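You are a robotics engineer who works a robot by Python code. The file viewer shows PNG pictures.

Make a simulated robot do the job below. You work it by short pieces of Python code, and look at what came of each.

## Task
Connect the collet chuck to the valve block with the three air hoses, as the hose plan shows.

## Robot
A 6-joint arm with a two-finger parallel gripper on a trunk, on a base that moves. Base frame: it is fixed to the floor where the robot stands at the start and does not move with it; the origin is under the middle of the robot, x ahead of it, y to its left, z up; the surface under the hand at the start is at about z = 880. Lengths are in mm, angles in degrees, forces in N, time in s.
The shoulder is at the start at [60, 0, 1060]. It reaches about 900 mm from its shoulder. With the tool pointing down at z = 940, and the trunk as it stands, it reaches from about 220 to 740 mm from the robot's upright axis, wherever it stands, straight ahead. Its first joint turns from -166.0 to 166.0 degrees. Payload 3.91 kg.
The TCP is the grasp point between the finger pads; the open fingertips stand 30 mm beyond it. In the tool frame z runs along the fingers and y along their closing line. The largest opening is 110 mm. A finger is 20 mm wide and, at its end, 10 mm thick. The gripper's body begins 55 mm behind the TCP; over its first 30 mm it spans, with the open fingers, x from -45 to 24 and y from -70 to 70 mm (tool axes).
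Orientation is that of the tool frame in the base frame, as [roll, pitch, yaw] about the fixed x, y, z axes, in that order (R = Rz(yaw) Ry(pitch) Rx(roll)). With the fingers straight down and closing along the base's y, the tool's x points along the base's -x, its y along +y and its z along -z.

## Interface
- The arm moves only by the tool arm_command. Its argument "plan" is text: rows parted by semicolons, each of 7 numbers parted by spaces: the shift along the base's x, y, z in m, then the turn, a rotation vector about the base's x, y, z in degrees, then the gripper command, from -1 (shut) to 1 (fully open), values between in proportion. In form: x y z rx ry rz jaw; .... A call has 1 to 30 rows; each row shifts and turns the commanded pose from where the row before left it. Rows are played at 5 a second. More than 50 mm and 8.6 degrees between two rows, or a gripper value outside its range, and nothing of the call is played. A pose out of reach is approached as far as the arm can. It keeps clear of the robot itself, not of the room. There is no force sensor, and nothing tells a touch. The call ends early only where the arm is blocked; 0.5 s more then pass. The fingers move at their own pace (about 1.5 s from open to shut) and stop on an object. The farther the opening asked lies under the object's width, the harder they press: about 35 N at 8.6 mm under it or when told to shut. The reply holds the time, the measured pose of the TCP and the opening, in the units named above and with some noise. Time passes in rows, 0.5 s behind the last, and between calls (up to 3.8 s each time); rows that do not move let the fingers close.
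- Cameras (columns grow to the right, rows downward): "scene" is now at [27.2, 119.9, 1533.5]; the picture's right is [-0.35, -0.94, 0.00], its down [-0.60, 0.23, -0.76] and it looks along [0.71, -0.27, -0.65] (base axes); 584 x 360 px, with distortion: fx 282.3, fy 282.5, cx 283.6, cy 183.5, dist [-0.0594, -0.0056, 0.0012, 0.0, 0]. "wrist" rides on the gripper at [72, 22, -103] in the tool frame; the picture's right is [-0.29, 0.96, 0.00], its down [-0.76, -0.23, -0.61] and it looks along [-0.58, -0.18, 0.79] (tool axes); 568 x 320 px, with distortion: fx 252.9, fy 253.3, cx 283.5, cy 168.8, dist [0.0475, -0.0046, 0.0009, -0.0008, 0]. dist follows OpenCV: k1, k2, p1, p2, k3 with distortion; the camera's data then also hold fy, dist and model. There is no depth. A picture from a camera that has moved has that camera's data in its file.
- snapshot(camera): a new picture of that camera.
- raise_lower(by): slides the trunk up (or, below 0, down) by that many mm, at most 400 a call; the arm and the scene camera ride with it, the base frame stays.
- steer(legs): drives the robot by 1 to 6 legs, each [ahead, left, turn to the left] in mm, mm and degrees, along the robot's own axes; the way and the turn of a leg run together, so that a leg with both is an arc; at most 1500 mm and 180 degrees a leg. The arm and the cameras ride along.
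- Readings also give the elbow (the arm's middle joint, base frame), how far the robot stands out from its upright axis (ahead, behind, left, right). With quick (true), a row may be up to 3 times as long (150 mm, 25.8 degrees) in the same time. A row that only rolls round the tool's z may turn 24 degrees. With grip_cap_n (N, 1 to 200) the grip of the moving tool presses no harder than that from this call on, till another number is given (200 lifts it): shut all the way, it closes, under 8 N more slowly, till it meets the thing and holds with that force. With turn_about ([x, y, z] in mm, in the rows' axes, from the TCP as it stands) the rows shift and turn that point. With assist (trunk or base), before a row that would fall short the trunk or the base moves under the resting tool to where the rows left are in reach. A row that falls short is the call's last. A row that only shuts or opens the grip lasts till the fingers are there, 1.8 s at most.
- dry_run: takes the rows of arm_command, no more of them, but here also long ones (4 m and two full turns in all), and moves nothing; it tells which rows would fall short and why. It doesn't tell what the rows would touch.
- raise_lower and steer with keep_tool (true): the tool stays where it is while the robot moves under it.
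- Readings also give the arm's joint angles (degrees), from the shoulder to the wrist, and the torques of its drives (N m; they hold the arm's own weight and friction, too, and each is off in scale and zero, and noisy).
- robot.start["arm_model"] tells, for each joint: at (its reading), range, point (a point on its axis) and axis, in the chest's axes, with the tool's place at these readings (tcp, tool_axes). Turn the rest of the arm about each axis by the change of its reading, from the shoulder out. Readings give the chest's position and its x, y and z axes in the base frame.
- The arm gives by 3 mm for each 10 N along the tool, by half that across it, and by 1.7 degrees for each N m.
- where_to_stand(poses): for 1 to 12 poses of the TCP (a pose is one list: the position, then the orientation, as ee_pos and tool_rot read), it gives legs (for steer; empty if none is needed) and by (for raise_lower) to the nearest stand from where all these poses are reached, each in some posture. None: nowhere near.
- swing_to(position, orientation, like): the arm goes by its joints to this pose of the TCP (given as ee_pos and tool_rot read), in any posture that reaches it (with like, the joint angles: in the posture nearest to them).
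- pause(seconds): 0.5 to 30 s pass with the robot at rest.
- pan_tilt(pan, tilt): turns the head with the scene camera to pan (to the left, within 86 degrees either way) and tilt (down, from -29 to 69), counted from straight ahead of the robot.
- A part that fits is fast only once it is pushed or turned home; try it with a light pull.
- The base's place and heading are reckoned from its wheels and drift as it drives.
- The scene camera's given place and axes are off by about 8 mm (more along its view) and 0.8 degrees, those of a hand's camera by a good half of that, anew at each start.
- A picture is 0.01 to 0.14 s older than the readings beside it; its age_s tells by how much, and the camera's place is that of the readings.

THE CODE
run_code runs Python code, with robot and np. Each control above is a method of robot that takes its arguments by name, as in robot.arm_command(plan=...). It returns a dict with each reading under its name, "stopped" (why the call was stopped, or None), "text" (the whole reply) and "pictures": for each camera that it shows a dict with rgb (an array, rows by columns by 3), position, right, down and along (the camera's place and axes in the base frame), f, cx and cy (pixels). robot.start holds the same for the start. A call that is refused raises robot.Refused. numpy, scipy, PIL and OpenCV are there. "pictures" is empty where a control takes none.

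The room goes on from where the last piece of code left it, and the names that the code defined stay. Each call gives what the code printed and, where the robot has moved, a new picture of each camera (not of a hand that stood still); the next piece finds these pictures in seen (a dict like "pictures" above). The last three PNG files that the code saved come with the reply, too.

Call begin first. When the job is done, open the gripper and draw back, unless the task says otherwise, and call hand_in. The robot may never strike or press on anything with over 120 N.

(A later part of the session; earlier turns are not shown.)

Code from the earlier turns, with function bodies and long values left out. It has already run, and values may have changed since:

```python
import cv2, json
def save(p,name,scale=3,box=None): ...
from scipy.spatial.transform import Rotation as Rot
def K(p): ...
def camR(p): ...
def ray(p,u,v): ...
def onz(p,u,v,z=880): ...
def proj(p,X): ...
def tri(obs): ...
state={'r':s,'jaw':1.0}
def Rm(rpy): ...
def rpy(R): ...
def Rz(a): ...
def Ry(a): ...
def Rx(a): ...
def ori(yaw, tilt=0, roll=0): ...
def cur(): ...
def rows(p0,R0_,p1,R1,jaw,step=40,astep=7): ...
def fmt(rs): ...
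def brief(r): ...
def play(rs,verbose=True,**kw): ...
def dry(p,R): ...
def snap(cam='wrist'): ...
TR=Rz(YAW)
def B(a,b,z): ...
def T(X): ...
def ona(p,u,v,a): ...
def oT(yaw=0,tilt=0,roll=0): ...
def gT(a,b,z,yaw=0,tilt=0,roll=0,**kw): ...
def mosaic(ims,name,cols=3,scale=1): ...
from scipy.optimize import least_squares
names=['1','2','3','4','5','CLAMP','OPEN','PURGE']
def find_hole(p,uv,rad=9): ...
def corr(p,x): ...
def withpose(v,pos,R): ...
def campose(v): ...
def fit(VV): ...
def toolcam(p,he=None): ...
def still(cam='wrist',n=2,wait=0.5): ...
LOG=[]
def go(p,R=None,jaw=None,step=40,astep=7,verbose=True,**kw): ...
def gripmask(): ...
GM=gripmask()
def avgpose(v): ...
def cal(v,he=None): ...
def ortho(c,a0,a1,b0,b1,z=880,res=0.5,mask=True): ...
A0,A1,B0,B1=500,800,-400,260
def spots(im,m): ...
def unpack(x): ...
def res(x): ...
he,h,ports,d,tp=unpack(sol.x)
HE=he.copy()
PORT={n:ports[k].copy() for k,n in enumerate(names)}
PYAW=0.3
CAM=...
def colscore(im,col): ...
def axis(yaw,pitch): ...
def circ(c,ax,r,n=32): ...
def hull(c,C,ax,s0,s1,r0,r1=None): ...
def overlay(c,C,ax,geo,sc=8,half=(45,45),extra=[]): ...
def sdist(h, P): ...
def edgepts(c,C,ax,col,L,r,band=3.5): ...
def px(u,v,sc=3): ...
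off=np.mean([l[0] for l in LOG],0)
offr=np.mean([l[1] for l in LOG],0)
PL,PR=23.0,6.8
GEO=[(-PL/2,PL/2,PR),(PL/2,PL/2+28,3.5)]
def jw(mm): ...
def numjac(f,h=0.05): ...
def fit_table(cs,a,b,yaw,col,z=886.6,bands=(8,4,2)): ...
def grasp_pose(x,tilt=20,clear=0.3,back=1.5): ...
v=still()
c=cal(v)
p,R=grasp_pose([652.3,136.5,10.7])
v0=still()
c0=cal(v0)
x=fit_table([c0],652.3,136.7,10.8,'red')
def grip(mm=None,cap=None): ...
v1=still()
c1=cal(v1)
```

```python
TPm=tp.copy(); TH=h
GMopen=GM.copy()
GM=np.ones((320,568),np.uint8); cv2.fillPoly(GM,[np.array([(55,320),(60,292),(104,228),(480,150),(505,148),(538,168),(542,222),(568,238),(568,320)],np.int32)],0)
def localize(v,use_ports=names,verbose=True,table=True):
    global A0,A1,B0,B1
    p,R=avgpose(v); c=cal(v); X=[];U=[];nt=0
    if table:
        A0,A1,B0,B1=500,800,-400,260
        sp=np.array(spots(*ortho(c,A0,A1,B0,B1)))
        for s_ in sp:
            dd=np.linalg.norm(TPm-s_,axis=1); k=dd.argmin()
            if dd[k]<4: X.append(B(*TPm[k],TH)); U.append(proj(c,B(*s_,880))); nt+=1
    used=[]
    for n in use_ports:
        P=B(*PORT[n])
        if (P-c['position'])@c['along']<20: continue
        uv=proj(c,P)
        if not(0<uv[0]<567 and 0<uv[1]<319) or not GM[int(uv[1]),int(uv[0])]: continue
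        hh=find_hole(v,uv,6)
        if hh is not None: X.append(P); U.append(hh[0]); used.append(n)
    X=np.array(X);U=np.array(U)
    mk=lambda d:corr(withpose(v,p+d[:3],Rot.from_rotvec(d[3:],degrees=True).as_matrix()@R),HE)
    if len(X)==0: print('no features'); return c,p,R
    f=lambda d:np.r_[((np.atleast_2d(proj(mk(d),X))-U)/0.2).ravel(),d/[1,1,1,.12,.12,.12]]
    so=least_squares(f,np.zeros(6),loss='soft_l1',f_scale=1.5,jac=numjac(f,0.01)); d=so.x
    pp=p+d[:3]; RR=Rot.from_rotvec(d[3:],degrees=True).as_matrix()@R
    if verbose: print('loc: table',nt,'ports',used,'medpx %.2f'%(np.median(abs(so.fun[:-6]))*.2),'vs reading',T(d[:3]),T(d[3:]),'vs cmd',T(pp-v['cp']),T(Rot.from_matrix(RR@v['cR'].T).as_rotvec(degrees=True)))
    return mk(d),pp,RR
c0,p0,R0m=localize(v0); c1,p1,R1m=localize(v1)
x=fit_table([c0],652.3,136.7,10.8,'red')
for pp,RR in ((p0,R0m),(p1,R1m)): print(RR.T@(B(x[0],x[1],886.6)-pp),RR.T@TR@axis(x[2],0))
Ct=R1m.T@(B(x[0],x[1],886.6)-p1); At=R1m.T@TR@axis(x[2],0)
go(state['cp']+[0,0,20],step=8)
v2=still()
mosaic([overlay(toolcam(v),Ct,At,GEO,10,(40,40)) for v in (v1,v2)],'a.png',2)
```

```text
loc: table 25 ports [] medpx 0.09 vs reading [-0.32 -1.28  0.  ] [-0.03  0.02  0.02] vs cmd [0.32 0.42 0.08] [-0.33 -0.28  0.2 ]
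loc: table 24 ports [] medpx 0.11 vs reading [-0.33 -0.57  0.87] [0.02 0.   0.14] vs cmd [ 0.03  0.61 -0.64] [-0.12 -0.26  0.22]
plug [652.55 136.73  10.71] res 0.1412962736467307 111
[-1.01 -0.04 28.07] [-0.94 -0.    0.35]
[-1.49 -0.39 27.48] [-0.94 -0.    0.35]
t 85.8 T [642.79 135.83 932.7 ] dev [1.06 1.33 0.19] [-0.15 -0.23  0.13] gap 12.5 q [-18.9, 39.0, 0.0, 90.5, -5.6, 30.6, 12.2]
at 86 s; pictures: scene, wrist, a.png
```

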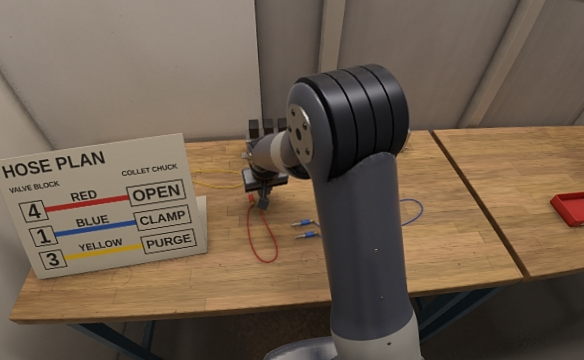

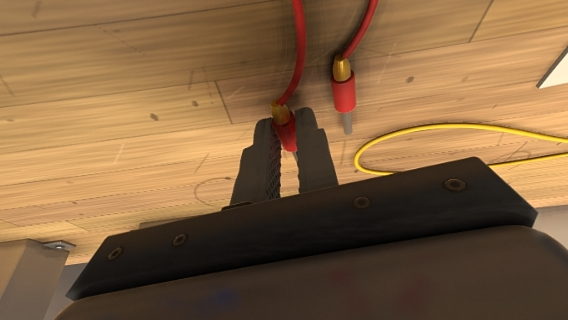

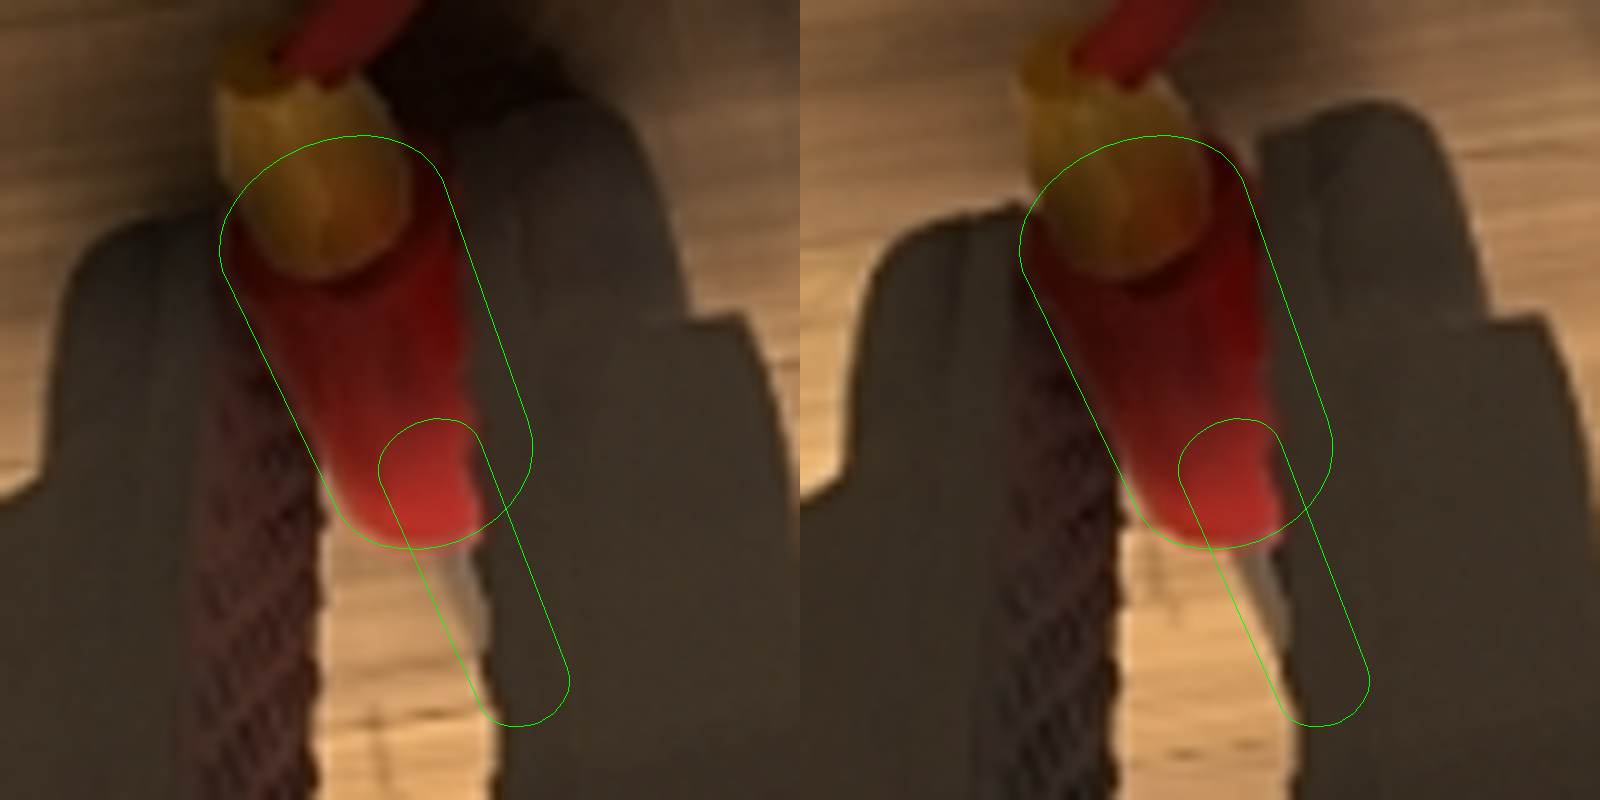

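```python
Ct[1]=0.15; At[1]=0; At/=np.linalg.norm(At)
TIP=PL/2+28
def port_pose(n,depth,db=0,dz=0,dpitch=0,dyaw=0):
    # depth: tip beyond port plane (mm)
    tilt=np.degrees(np.arctan2(At[2],-At[0]))
    R=oT(PYAW+dyaw,tilt+dpitch); ax=TR@axis(PYAW,0)
    tip=B(*(PORT[n]+[0,db,dz]))+ax*depth
    return tip-R@(Ct+At*TIP),R
def tiperr(n,pp,RR):
    tip=T(pp+RR@(Ct+At*TIP))-PORT[n]; ax=T(RR@At)
    e=Rz(-PYAW)@tip
    print('tip-port',e,'yaw %.2f pitch %.2f'%(np.degrees(np.arctan2(ax[1],ax[0]))-PYAW,np.degrees(np.arcsin(ax[2])))); return e
def look(n,name='a.png',show=True):
    v=still(); c,pp,RR=localize(v); e=tiperr(n,pp,RR)
    print('gap',v['gap'],'tq',v['tq'])
    if show:
        save(overlay(c,pp+RR@Ct,RR@At,GEO,6,(130,60),[circ(B(*PORT[n]),TR@axis(PYAW,0),3.8)]),name,1)
    return v,e
p,R=port_pose('4',-10)
go(state['cp']+[0,0,30],step=15)
go(p-TR@[30,0,0],R,step=20)
go(p,R,step=10)
v,e=look('4')
```

```text
t 87.0 T [641.19 135.25 963.2 ] dev [-0.54  0.75  0.69] [-0.17 -0.13  0.13] gap 12.5 q [-18.8, 35.7, 0.0, 89.4, -4.9, 35.0, 11.4] 
t 89.0 T [718.77  23.63 954.6 ] dev [ 0.84  1.2  -0.8 ] [-0.09 -0.47  0.07] gap 12.5 q [-5.2, 42.8, 0.0, 78.4, -2.9, 38.1, 6.7] 
t 90.4 T [746.65  23.12 954.1 ] dev [-1.28  0.69 -1.3 ] [-0.19 -0.17 -0.07] gap 12.5 q [-4.9, 46.8, 0.0, 71.1, -2.5, 41.6, 6.1] 
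loc: table 20 ports ['1', '2', '3', 'CLAMP'] medpx 0.06 vs reading [ 0.54 -0.21  0.3 ] [-0.03  0.05  0.01] vs cmd [-0.11  0.59 -0.45] [-0.16 -0.31 -0.06]
tip-port [-9.97  0.47 -0.18] yaw -0.06 pitch 0.31
gap 12.5 tq [-0.72, -24.29, 1.01, -7.66, -0.09, -0.35, 0.06]
at 91 s; pictures: scene, wrist, a.png
```

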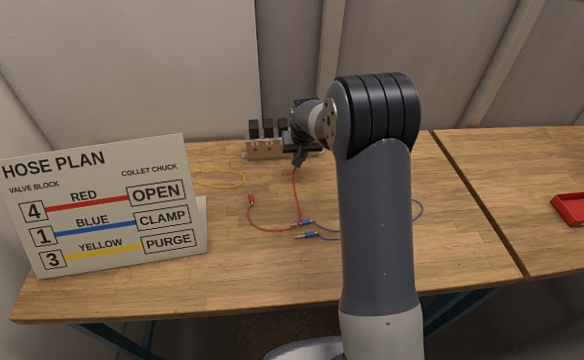

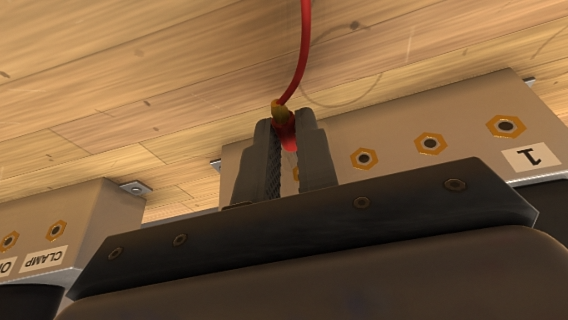

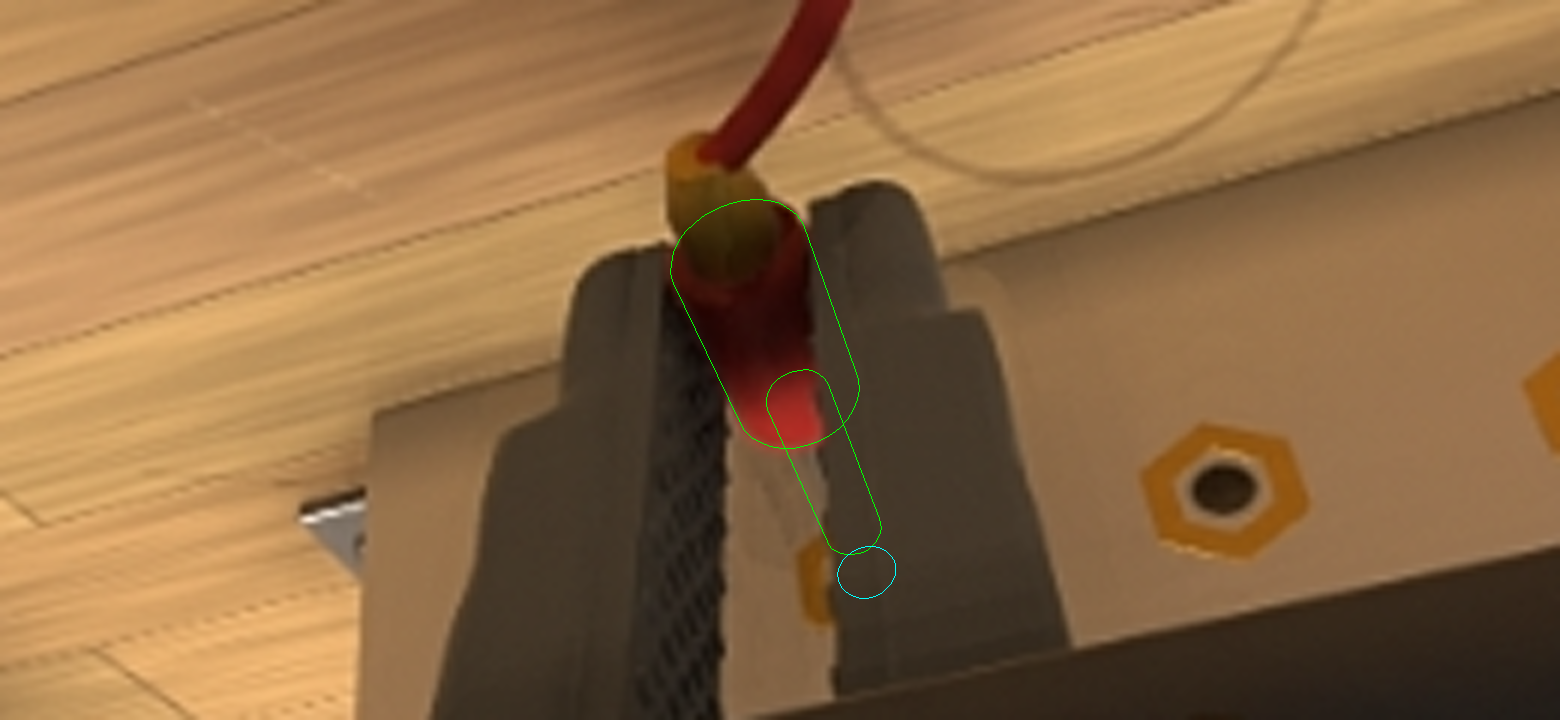

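```python
for dep in (-2,3,7):
    p,R=port_pose('4',dep,db=-0.4,dz=0.1)
    go(p,R,step=3); v,e=look('4')
    if dep-e[0]>2: break
```

```text
t 91.8 T [756.21  21.9  954.5 ] dev [ 0.28 -0.17 -1.  ] [ 0.   -0.37 -0.  ] gap 12.5 q [-4.7, 47.8, 0.0, 69.0, -2.4, 42.6, 5.8] 
loc: table 17 ports ['1', '2', '3', 'CLAMP'] medpx 0.07 vs reading [ 0.27 -0.44  0.21] [-0.01  0.03 -0.03] vs cmd [ 0.24  0.04 -0.04] [-0.17 -0.36 -0.06]
tip-port [-1.61 -0.49  0.37] yaw -0.06 pitch 0.36
gap 12.5 tq [-0.83, -24.16, 0.92, -7.34, -0.02, -0.29, 0.02]
t 93.0 T [761.97  22.42 954.6 ] dev [ 1.05  0.32 -0.9 ] [-0.19 -0.27  0.13] gap 12.5 q [-4.7, 48.7, 0.0, 67.6, -2.3, 43.3, 5.6] 
loc: table 15 ports ['1', '2', '3', 'CLAMP'] medpx 0.06 vs reading [-0.62 -0.19 -0.1 ] [ 0.04 -0.02 -0.09] vs cmd [ 0.86  0.05 -0.87] [-0.13 -0.31 -0.  ]
tip-port [ 3.99 -0.41 -0.5 ] yaw -0.00 pitch 0.31
gap 12.5 tq [-0.03, -24.66, 0.97, -7.63, -0.14, -0.28, 0.0]
t 94.2 T [764.63  21.82 955.  ] dev [-0.3 -0.3 -0.5] [-0.19 -0.27  0.13] gap 12.5 q [-4.7, 49.1, 0.0, 66.7, -2.2, 43.7, 5.5] 
loc: table 15 ports ['1', '2', '3', 'CLAMP'] medpx 0.04 vs reading [-0.31  0.48 -0.44] [ 0.04  0.01 -0.09] vs cmd [ 0.02  0.14 -0.76] [-0.13 -0.26  0.01]
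tip-port [ 7.14 -0.31 -0.42] yaw 0.01 pitch 0.26
gap 12.5 tq [0.03, -24.89, 0.96, -7.75, -0.17, -0.43, 0.02]
at 95 s; pictures: scene, wrist, a.png
```

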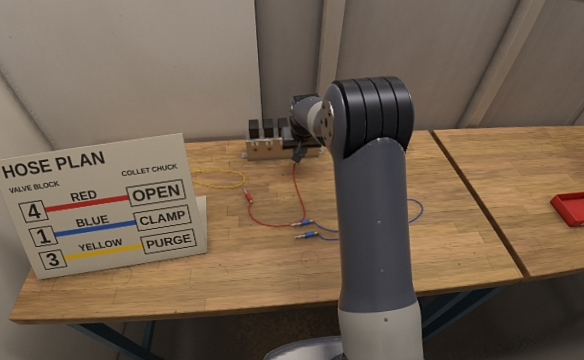

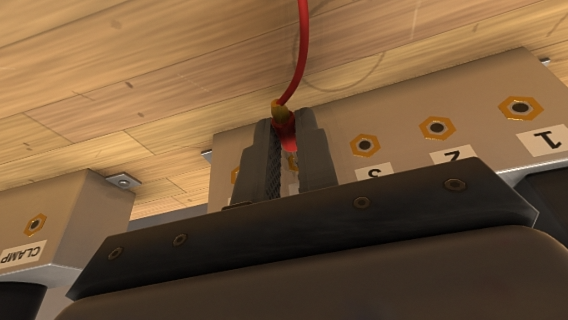

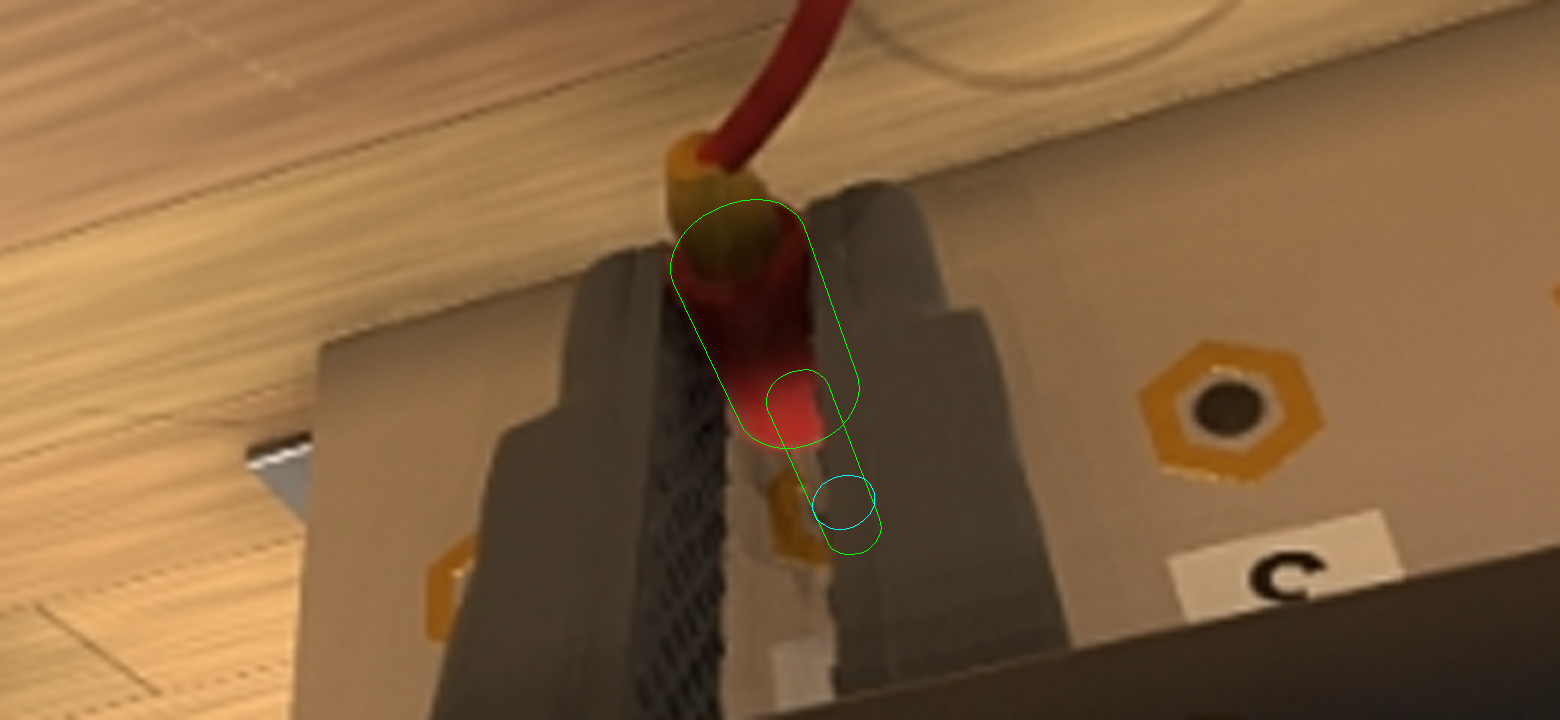

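```python
seq=[]
for dep in (11,15,18,21,24,26,28):
    p,R=port_pose('4',dep,db=-0.2,dz=0.4)
    go(p,R,step=2,verbose=False); print('cmd',dep); v,e=look('4'); seq.append(v)
    if dep-e[0]>3.5: break
mosaic([overlay(toolcam(v),Ct,At,GEO,6,(35,45)) for v in seq],'b.png',4)
```

```text
cmd 11
code17:19: RuntimeWarning: overflow encountered in cast
  u=u.reshape(aa.shape).astype(np.float32); v=v.reshape(aa.shape).astype(np.float32)
loc: table 16 ports ['1', '2', '3', 'CLAMP'] medpx 0.05 vs reading [ 0.74 -0.82  0.49] [-0.05  0.02 -0.06] vs cmd [-0.68  0.36 -1.06] [-0.21 -0.08 -0.17]
tip-port [10.36 -0.07 -0.59] yaw -0.17 pitch 0.08
gap 12.5 tq [-0.53, -25.79, 0.83, -9.06, -0.06, -1.16, 0.06]
cmd 15
loc: table 13 ports ['1', '2', '3', 'CLAMP'] medpx 0.05 vs reading [-0.07 -0.2  -0.22] [-0.04  0.09 -0.02] vs cmd [-0.15  0.08 -1.12] [-0.15 -0.13  0.06]
tip-port [14.9  -0.14 -0.61] yaw 0.06 pitch 0.13
gap 12.5 tq [-0.02, -25.26, 0.83, -8.87, -0.25, -0.95, 0.07]
cmd 18
loc: table 12 ports ['1', '2', '3', 'CLAMP'] medpx 0.05 vs reading [ 0.15  0.24 -0.6 ] [-0.03  0.05 -0.01] vs cmd [-1.07  0.08 -1.03] [-0.15  0.02  0.1 ]
tip-port [16.92 -0.09 -0.65] yaw 0.10 pitch -0.02
gap 12.5 tq [0.19, -25.66, 0.78, -9.72, -0.29, -1.34, 0.09]
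cmd 21
loc: table 14 ports ['1', '2', '3', 'CLAMP'] medpx 0.07 vs reading [-0.6  -0.82  0.58] [ 0.04  0.11 -0.04] vs cmd [-2.64  0.31 -0.78] [-0.22  0.36 -0.05]
tip-port [18.2  -0.02 -0.7 ] yaw -0.05 pitch -0.36
gap 12.5 tq [-0.28, -26.54, 1.17, -11.52, -0.24, -2.47, 0.07]
cmd 24
loc: table 11 ports ['1', '2', '3', '5', 'CLAMP'] medpx 0.07 vs reading [ 0.69  0.27 -0.02] [-0.04  0.02 -0.01] vs cmd [-2.93  0.32 -0.79] [-0.24  0.34 -0.1 ]
tip-port [20.92 -0.05 -0.7 ] yaw -0.10 pitch -0.34
gap 12.5 tq [-0.53, -26.24, 0.7, -11.5, -0.24, -2.47, 0.02]
cmd 26
loc: table 8 ports ['1', '2', '3', '5'] medpx 0.03 vs reading [ 0.5  -0.39 -0.79] [-0.04  0.04 -0.1 ] vs cmd [-2.88  0.27 -0.81] [-0.23  0.24 -0.08]
tip-port [23.02 -0.09 -0.62] yaw -0.08 pitch -0.24
gap 12.5 tq [-0.15, -26.78, 0.93, -11.82, -0.19, -2.39, -0.02]
cmd 28
loc: table 9 ports ['1', '2', '3', '5'] medpx 0.07 vs reading [-0.18 -0.25 -0.36] [-0.06  0.02 -0.01] vs cmd [-2.78  0.29 -0.84] [-0.24  0.25 -0.09]
tip-port [25.11 -0.08 -0.66] yaw -0.09 pitch -0.26
gap 12.5 tq [-0.21, -26.52, 0.88, -11.51, -0.24, -2.34, 0.03]
at 103 s; pictures: scene, wrist, a.png, b.png
```

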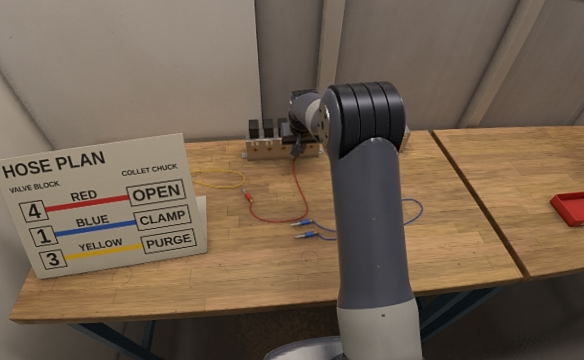

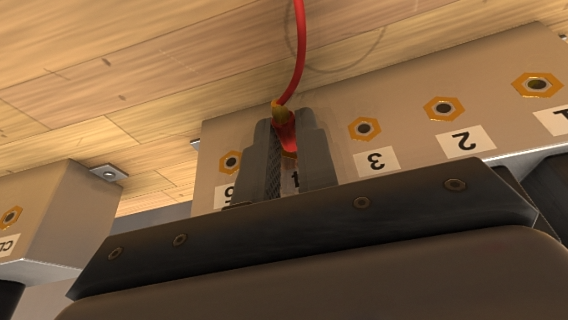

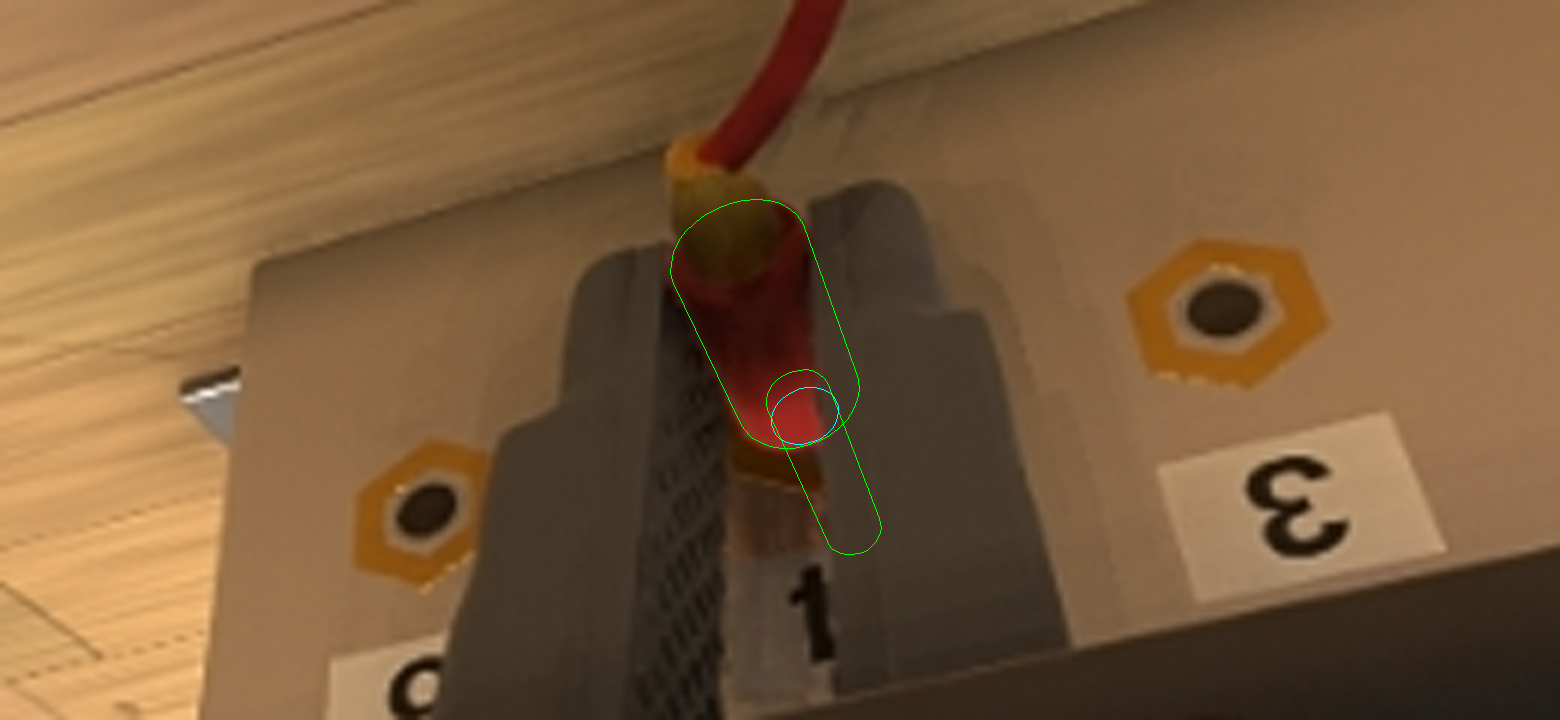

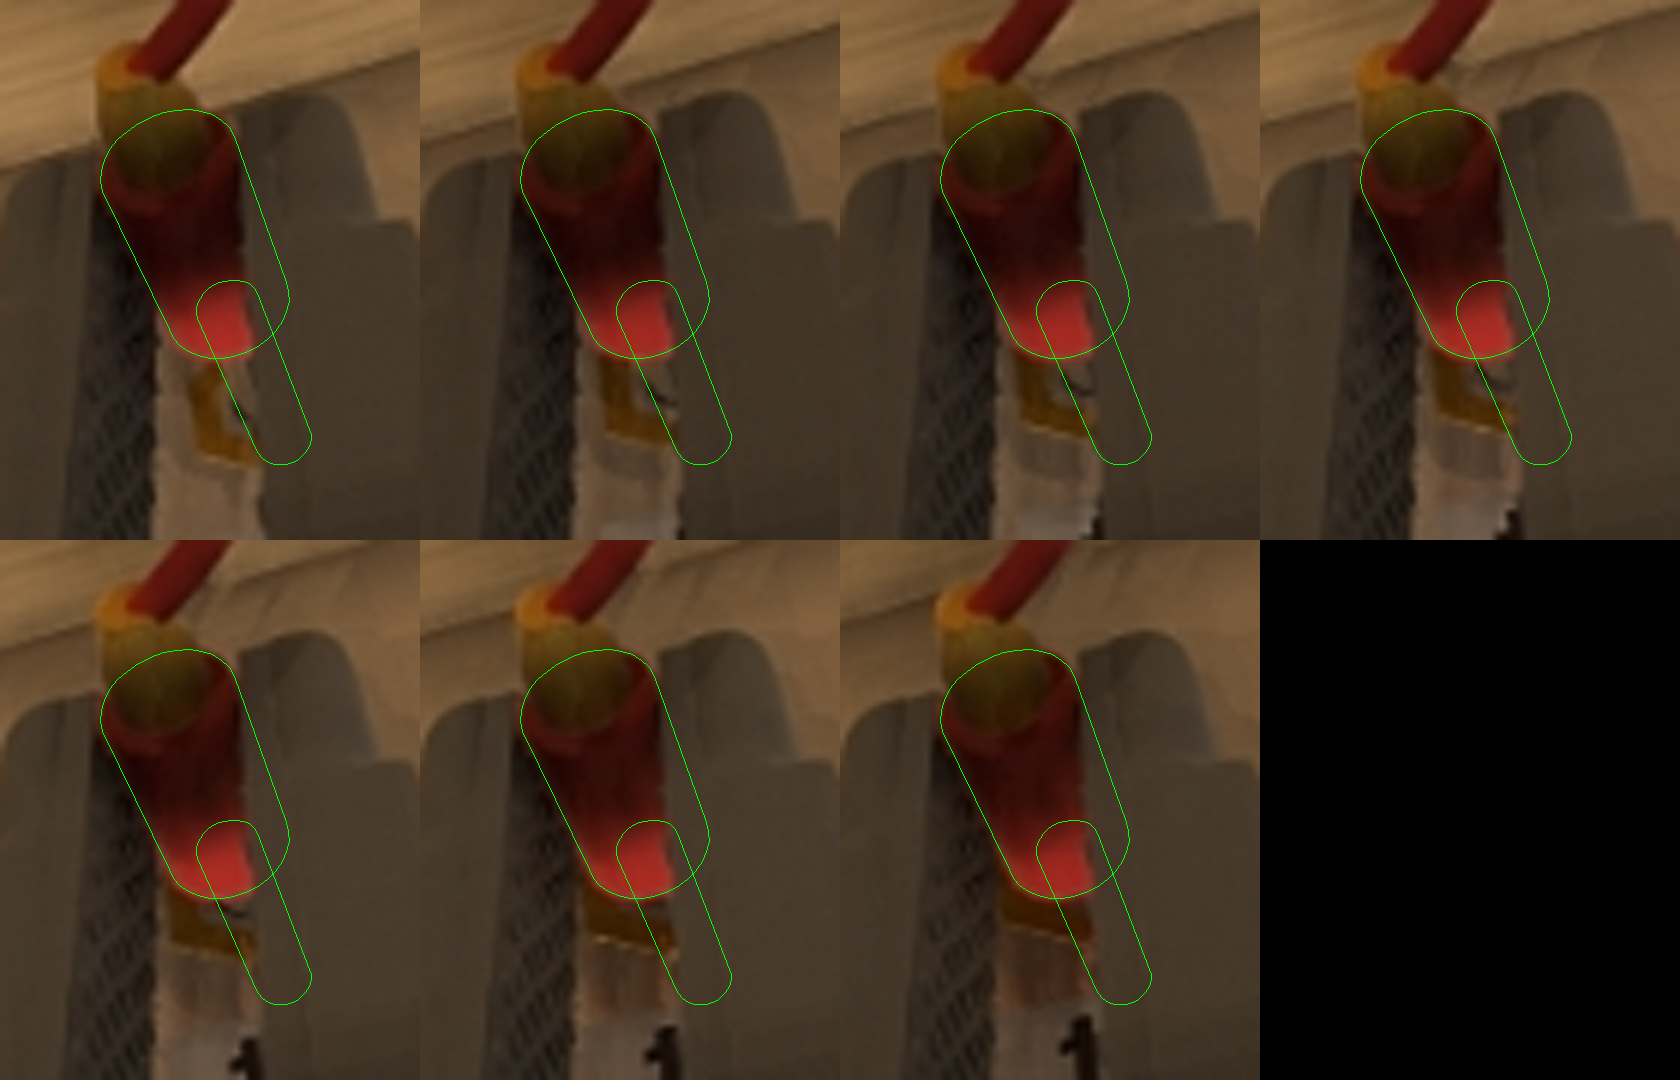

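```python
import warnings; warnings.filterwarnings('ignore')
seq=[]
for dep in (30,31.5,33,34.5,36):
    p,R=port_pose('4',dep,db=-0.2,dz=0.4)
    go(p,R,step=2,verbose=False); print('cmd',dep); v,e=look('4'); seq.append(v)
    if v['tq'][5]<-4.6: break
mosaic([overlay(toolcam(v),Ct,At,GEO,6,(35,45)) for v in seq],'b.png',4)
```

```text
cmd 30
loc: table 9 ports ['1', '2', '3', '5'] medpx 0.05 vs reading [-0.04  0.28  0.16] [-0.04  0.06 -0.03] vs cmd [-3.43  0.32 -0.85] [-0.24  0.28 -0.08]
tip-port [26.45 -0.05 -0.7 ] yaw -0.09 pitch -0.28
gap 12.5 tq [-0.57, -26.32, 0.84, -11.15, -0.17, -2.34, -0.02]
cmd 31.5
loc: table 9 ports ['1', '2', '3', '5'] medpx 0.08 vs reading [-0.24 -0.7  -0.22] [-0.11 -0.05 -0.06] vs cmd [-2.91  0.33 -0.86] [-0.25  0.29 -0.09]
tip-port [28.46 -0.04 -0.72] yaw -0.09 pitch -0.29
gap 12.5 tq [-0.32, -26.47, 1.09, -11.53, -0.21, -2.34, -0.05]
cmd 33
loc: table 10 ports ['1', '2', '3', '5'] medpx 0.08 vs reading [ 0.73 -0.17 -0.06] [-0.1  -0.05 -0.09] vs cmd [-3.77  0.33 -0.86] [-0.27  0.27 -0.1 ]
tip-port [29.11 -0.06 -0.69] yaw -0.10 pitch -0.27
gap 12.5 tq [-0.42, -27.44, 1.2, -12.03, -0.19, -2.6, 0.04]
cmd 34.5
loc: table 9 ports ['1', '2', '3', '5'] medpx 0.08 vs reading [ 0.15 -0.52  0.08] [-0.09 -0.07 -0.09] vs cmd [-5.17  0.34 -0.71] [-0.29  0.48 -0.1 ]
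tip-port [29.12 -0.05 -0.73] yaw -0.10 pitch -0.49
gap 12.5 tq [-0.3, -28.92, 0.52, -14.59, -0.26, -3.47, 0.04]
cmd 36
loc: table 9 ports ['1', '2', '3', '5'] medpx 0.07 vs reading [ 0.09 -0.2   0.42] [-0.02 -0.01 -0.11] vs cmd [-6.56  0.31 -0.6 ] [-0.28  0.7  -0.06]
tip-port [29.13 -0.04 -0.82] yaw -0.06 pitch -0.70
gap 12.5 tq [0.09, -28.26, 1.04, -15.36, -0.28, -4.32, 0.0]
at 107 s; pictures: scene, wrist, a.png, b.png
```

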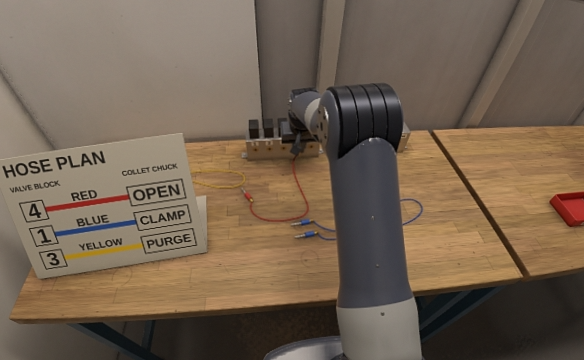

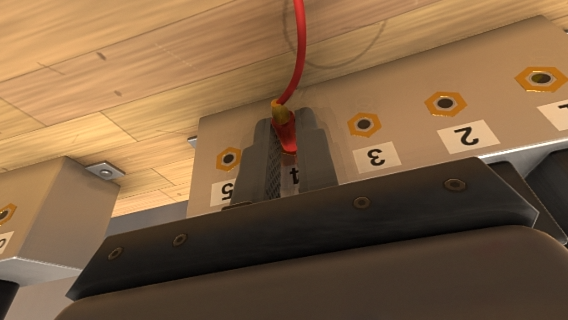

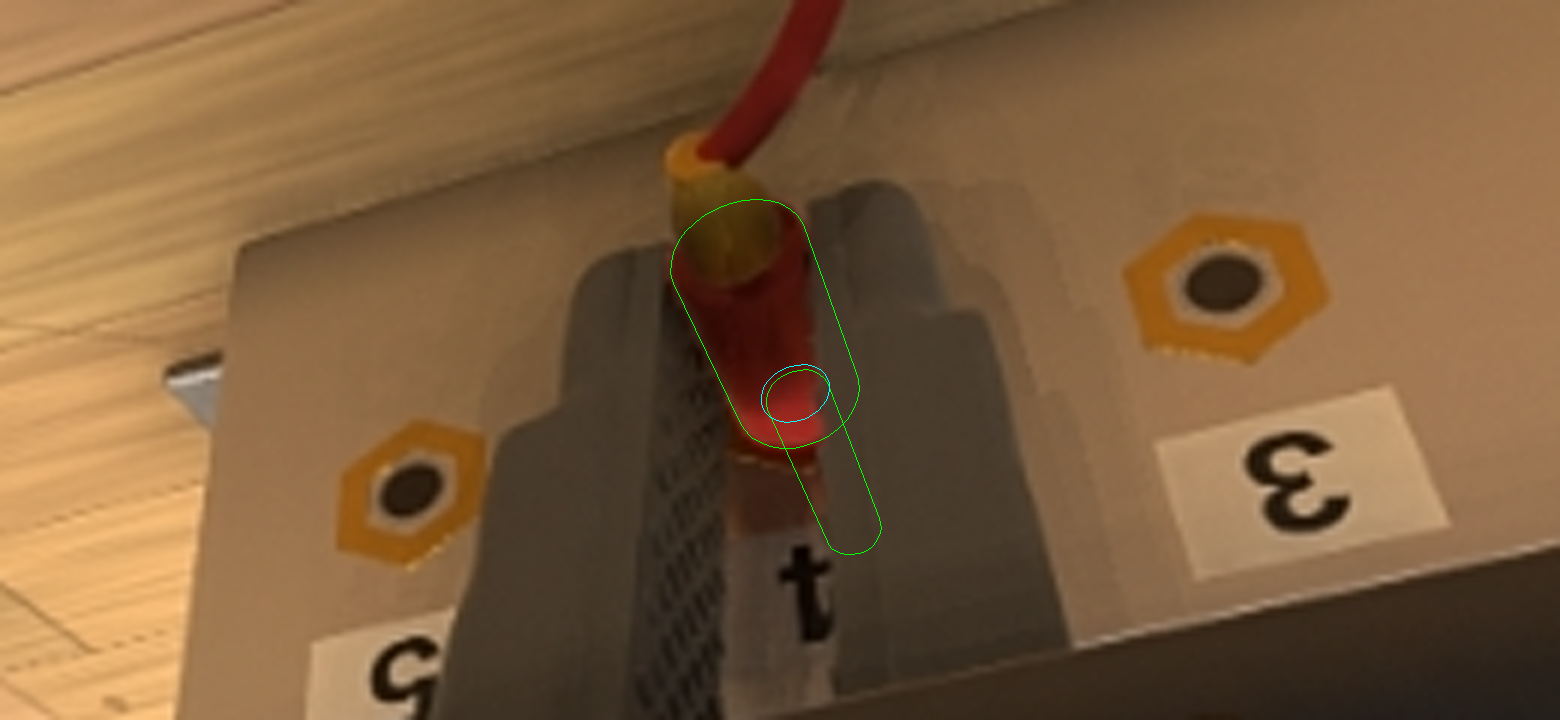

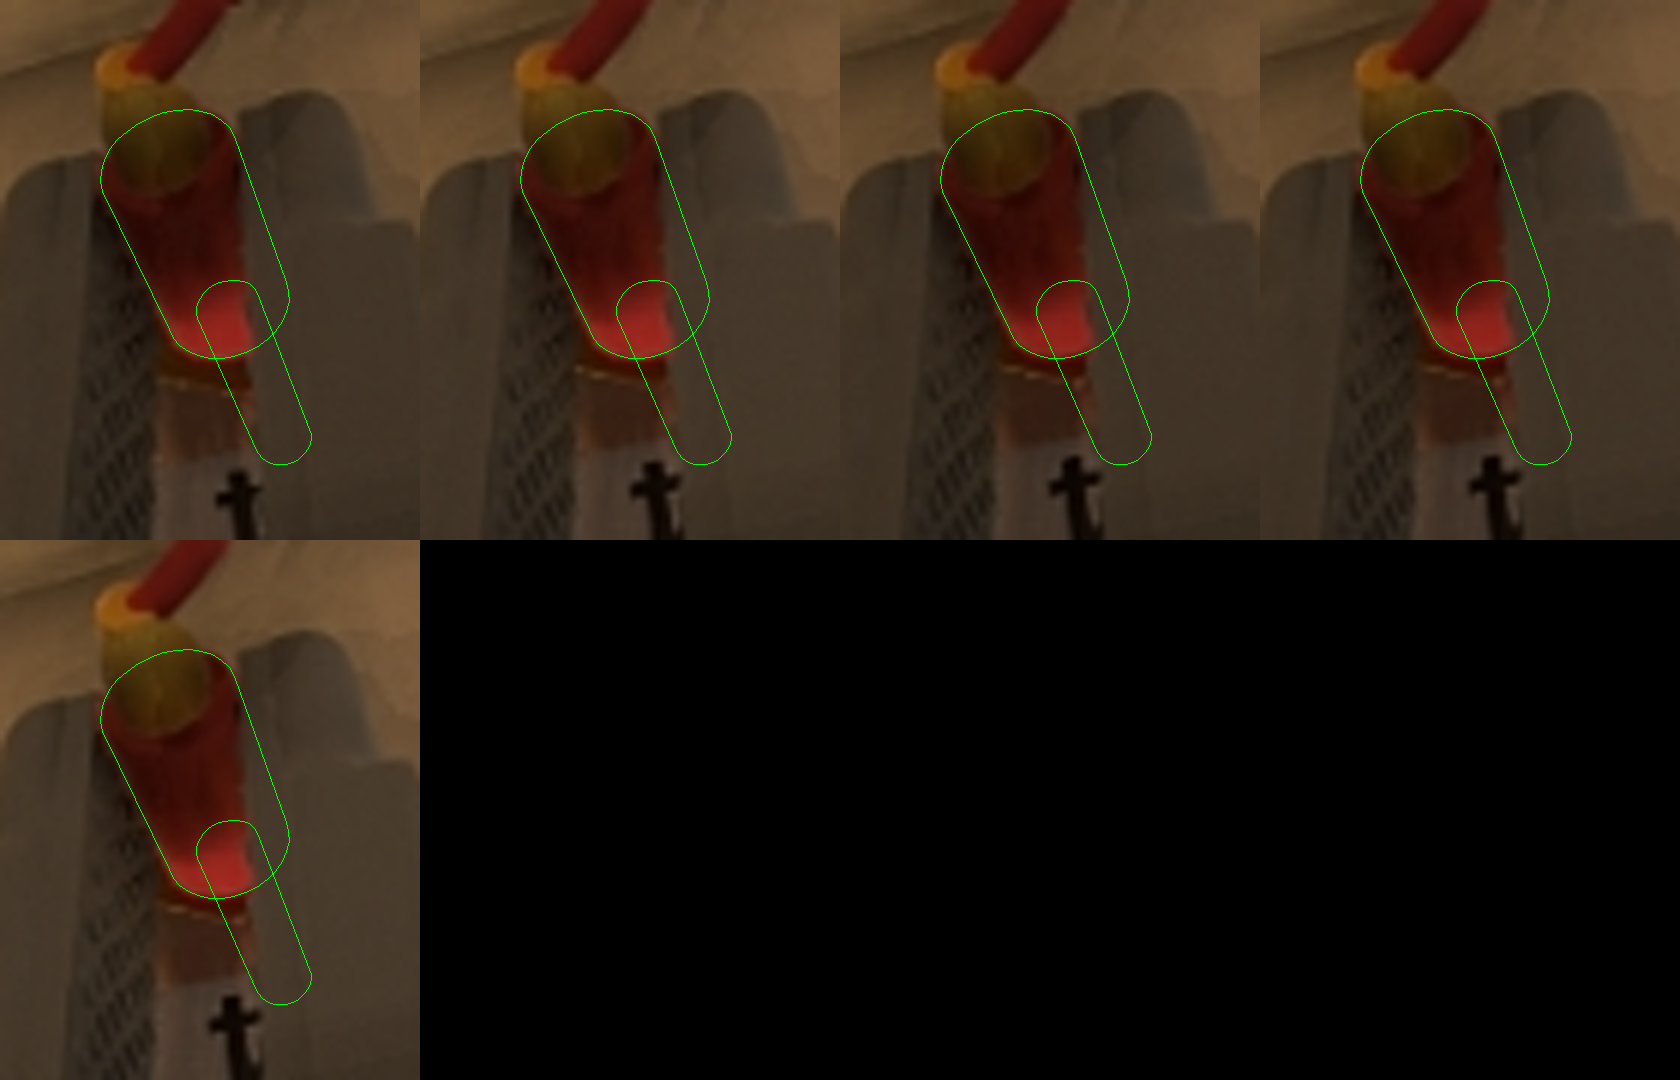

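```python
seq=[]
for dep in (29,26,24.5):
    p,R=port_pose('4',dep,db=-0.2,dz=0.2)
    go(p,R,step=2,verbose=False); print('cmd',dep); v,e=look('4'); seq.append(v)
mosaic([overlay(toolcam(v),Ct,At,GEO,6,(35,45)) for v in seq],'b.png',3)
```

```text
cmd 29
loc: table 10 ports ['1', '2', '3', '5'] medpx 0.08 vs reading [0.13 0.17 0.6 ] [-0.08 -0.05 -0.04] vs cmd [ 0.09  0.27 -0.92] [-0.21 -0.09 -0.01]
tip-port [29.13 -0.04 -0.64] yaw -0.01 pitch 0.09
gap 12.5 tq [0.39, -25.89, 0.79, -8.85, -0.2, -0.86, 0.08]
cmd 26
loc: table 11 ports ['1', '2', '3', '5'] medpx 0.08 vs reading [ 0.58 -0.52  0.3 ] [-0.1   0.06 -0.1 ] vs cmd [ 2.83  0.33 -1.19] [-0.18 -0.5  -0.06]
tip-port [29.05 -0.01 -0.55] yaw -0.06 pitch 0.50
gap 12.5 tq [-0.14, -26.62, 0.89, -5.71, -0.14, 0.68, 0.09]
cmd 24.5
loc: table 11 ports ['1', '2', '3', '5'] medpx 0.08 vs reading [ 0.32 -0.5   0.13] [-0.08  0.01 -0.08] vs cmd [ 4.22  0.33 -1.3 ] [-0.18 -0.67 -0.08]
tip-port [29.01 -0.04 -0.51] yaw -0.08 pitch 0.67
gap 12.5 tq [-0.49, -25.91, 1.03, -4.98, -0.05, 1.27, 0.04]
at 111 s; pictures: scene, wrist, a.png, b.png
```

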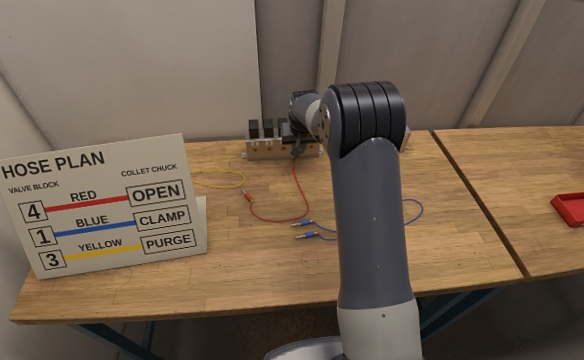

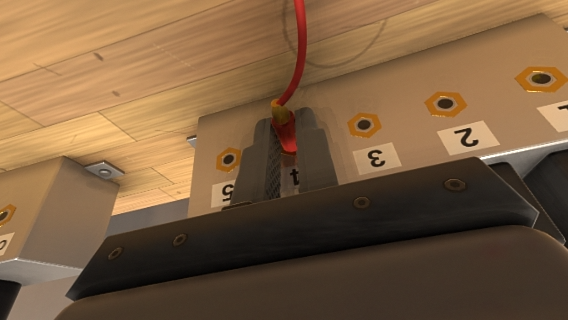

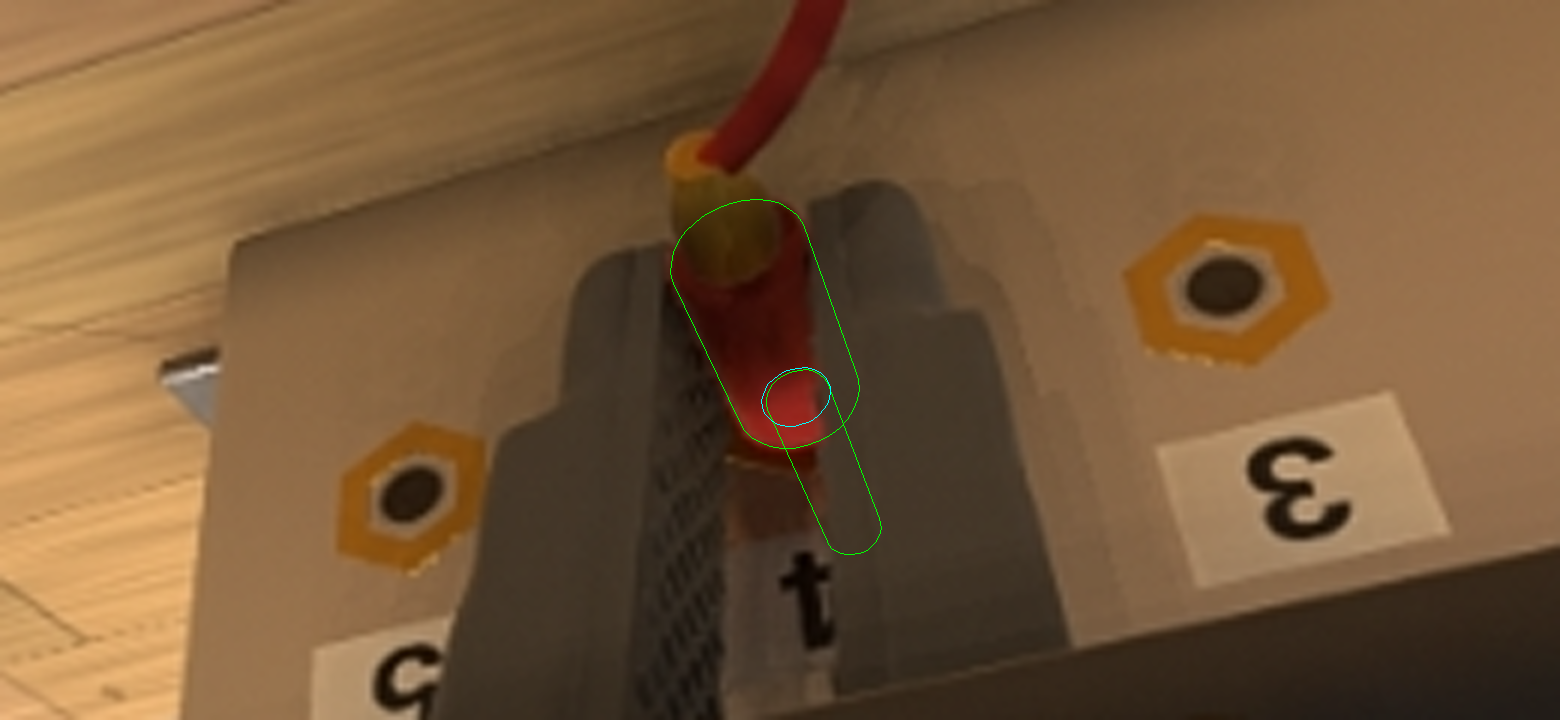

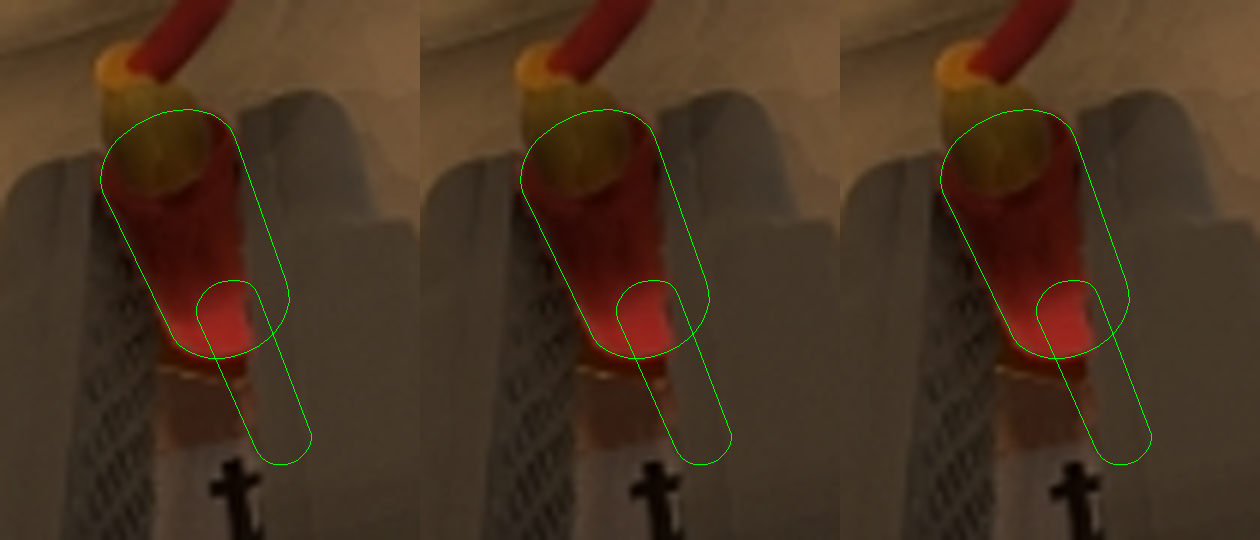

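```python
for dep in (22,35,29):
    p,R=port_pose('4',dep,db=-0.2,dz=0.3)
    go(p,R,step=2,verbose=False); print('cmd',dep); v,e=look('4',show=False)
grip(32)
v,e=look('4')
go(state['cp']-state['cR'][:,2]*25,step=8)
go(state['cp']+TR@[-40,0,40],step=20)
gT(650,130,1010,10,10)
v=still(); c,pp,RR=localize(v); save(c,'b.png',3)
```

```text
cmd 22
loc: table 10 ports ['1', '2', '3', '5'] medpx 0.06 vs reading [-0.2  -0.8  -0.09] [-0.05  0.05 -0.11] vs cmd [ 3.72  0.36 -1.36] [-0.17 -0.58 -0.09]
tip-port [25.97 -0.01 -0.55] yaw -0.09 pitch 0.58
gap 12.5 tq [-0.84, -27.28, 1.19, -5.45, -0.06, 1.43, 0.05]
cmd 35
loc: table 9 ports ['1', '2', '3', '5'] medpx 0.06 vs reading [-0.47  0.05  0.02] [-0.06 -0.03 -0.07] vs cmd [-5.6   0.34 -0.55] [-0.27  0.6  -0.1 ]
tip-port [29.13 -0.04 -0.78] yaw -0.10 pitch -0.60
gap 12.5 tq [-0.03, -28.12, 0.95, -14.7, -0.26, -3.84, 0.0]
cmd 29
loc: table 9 ports ['1', '2', '3', '5'] medpx 0.08 vs reading [ 0.24 -0.27 -0.26] [-0.14 -0.   -0.08] vs cmd [ 0.05  0.25 -0.99] [-0.18 -0.07 -0.03]
tip-port [29.08 -0.06 -0.63] yaw -0.03 pitch 0.07
gap 12.5 tq [0.22, -26.09, 1.07, -9.29, -0.2, -0.86, -0.01]
gap 31.7 dev [1.99 0.37 0.2 ] 
loc: table 9 ports ['1', '2', '3'] medpx 0.06 vs reading [ 0.18 -0.39 -1.01] [-0.04  0.09 -0.09] vs cmd [ 1.25  0.61 -0.55] [-0.27  0.08 -0.07]
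tip-port [30.21  0.22 -0.32] yaw -0.07 pitch -0.08
gap 31.7 tq [-0.42, -26.03, 0.76, -7.85, -0.15, -0.32, 0.02]
t 118.7 T [779.16  22.97 978.9 ] dev [ 0.88  0.57 -0.26] [-0.28  0.03 -0.  ] gap 31.7 q [-4.6, 49.4, 0.0, 61.6, -2.1, 48.8, 5.2] 
t 119.7 T [ 740.52   23.2  1019.  ] dev [ 2.24  0.81 -0.16] [-0.19 -0.27 -0.07] gap 31.7 q [-5.0, 40.7, 0.0, 69.4, -2.2, 49.5, 5.6] 
t 120.9 T [ 650.85  130.27 1009.6 ] dev [ 0.85  0.27 -0.4 ] [-0.16 -0.23 -0.04] gap 31.7 q [-17.5, 36.1, 0.0, 77.1, -1.8, 56.7, 8.3] 
loc: table 51 ports ['CLAMP'] medpx 0.09 vs reading [-0.13  0.21 -0.46] [ 0.    0.04 -0.03] vs cmd [1.12 0.71 0.19] [-0.06 -0.23 -0.1 ]
at 121 s; pictures: scene, wrist, a.png, b.png
```

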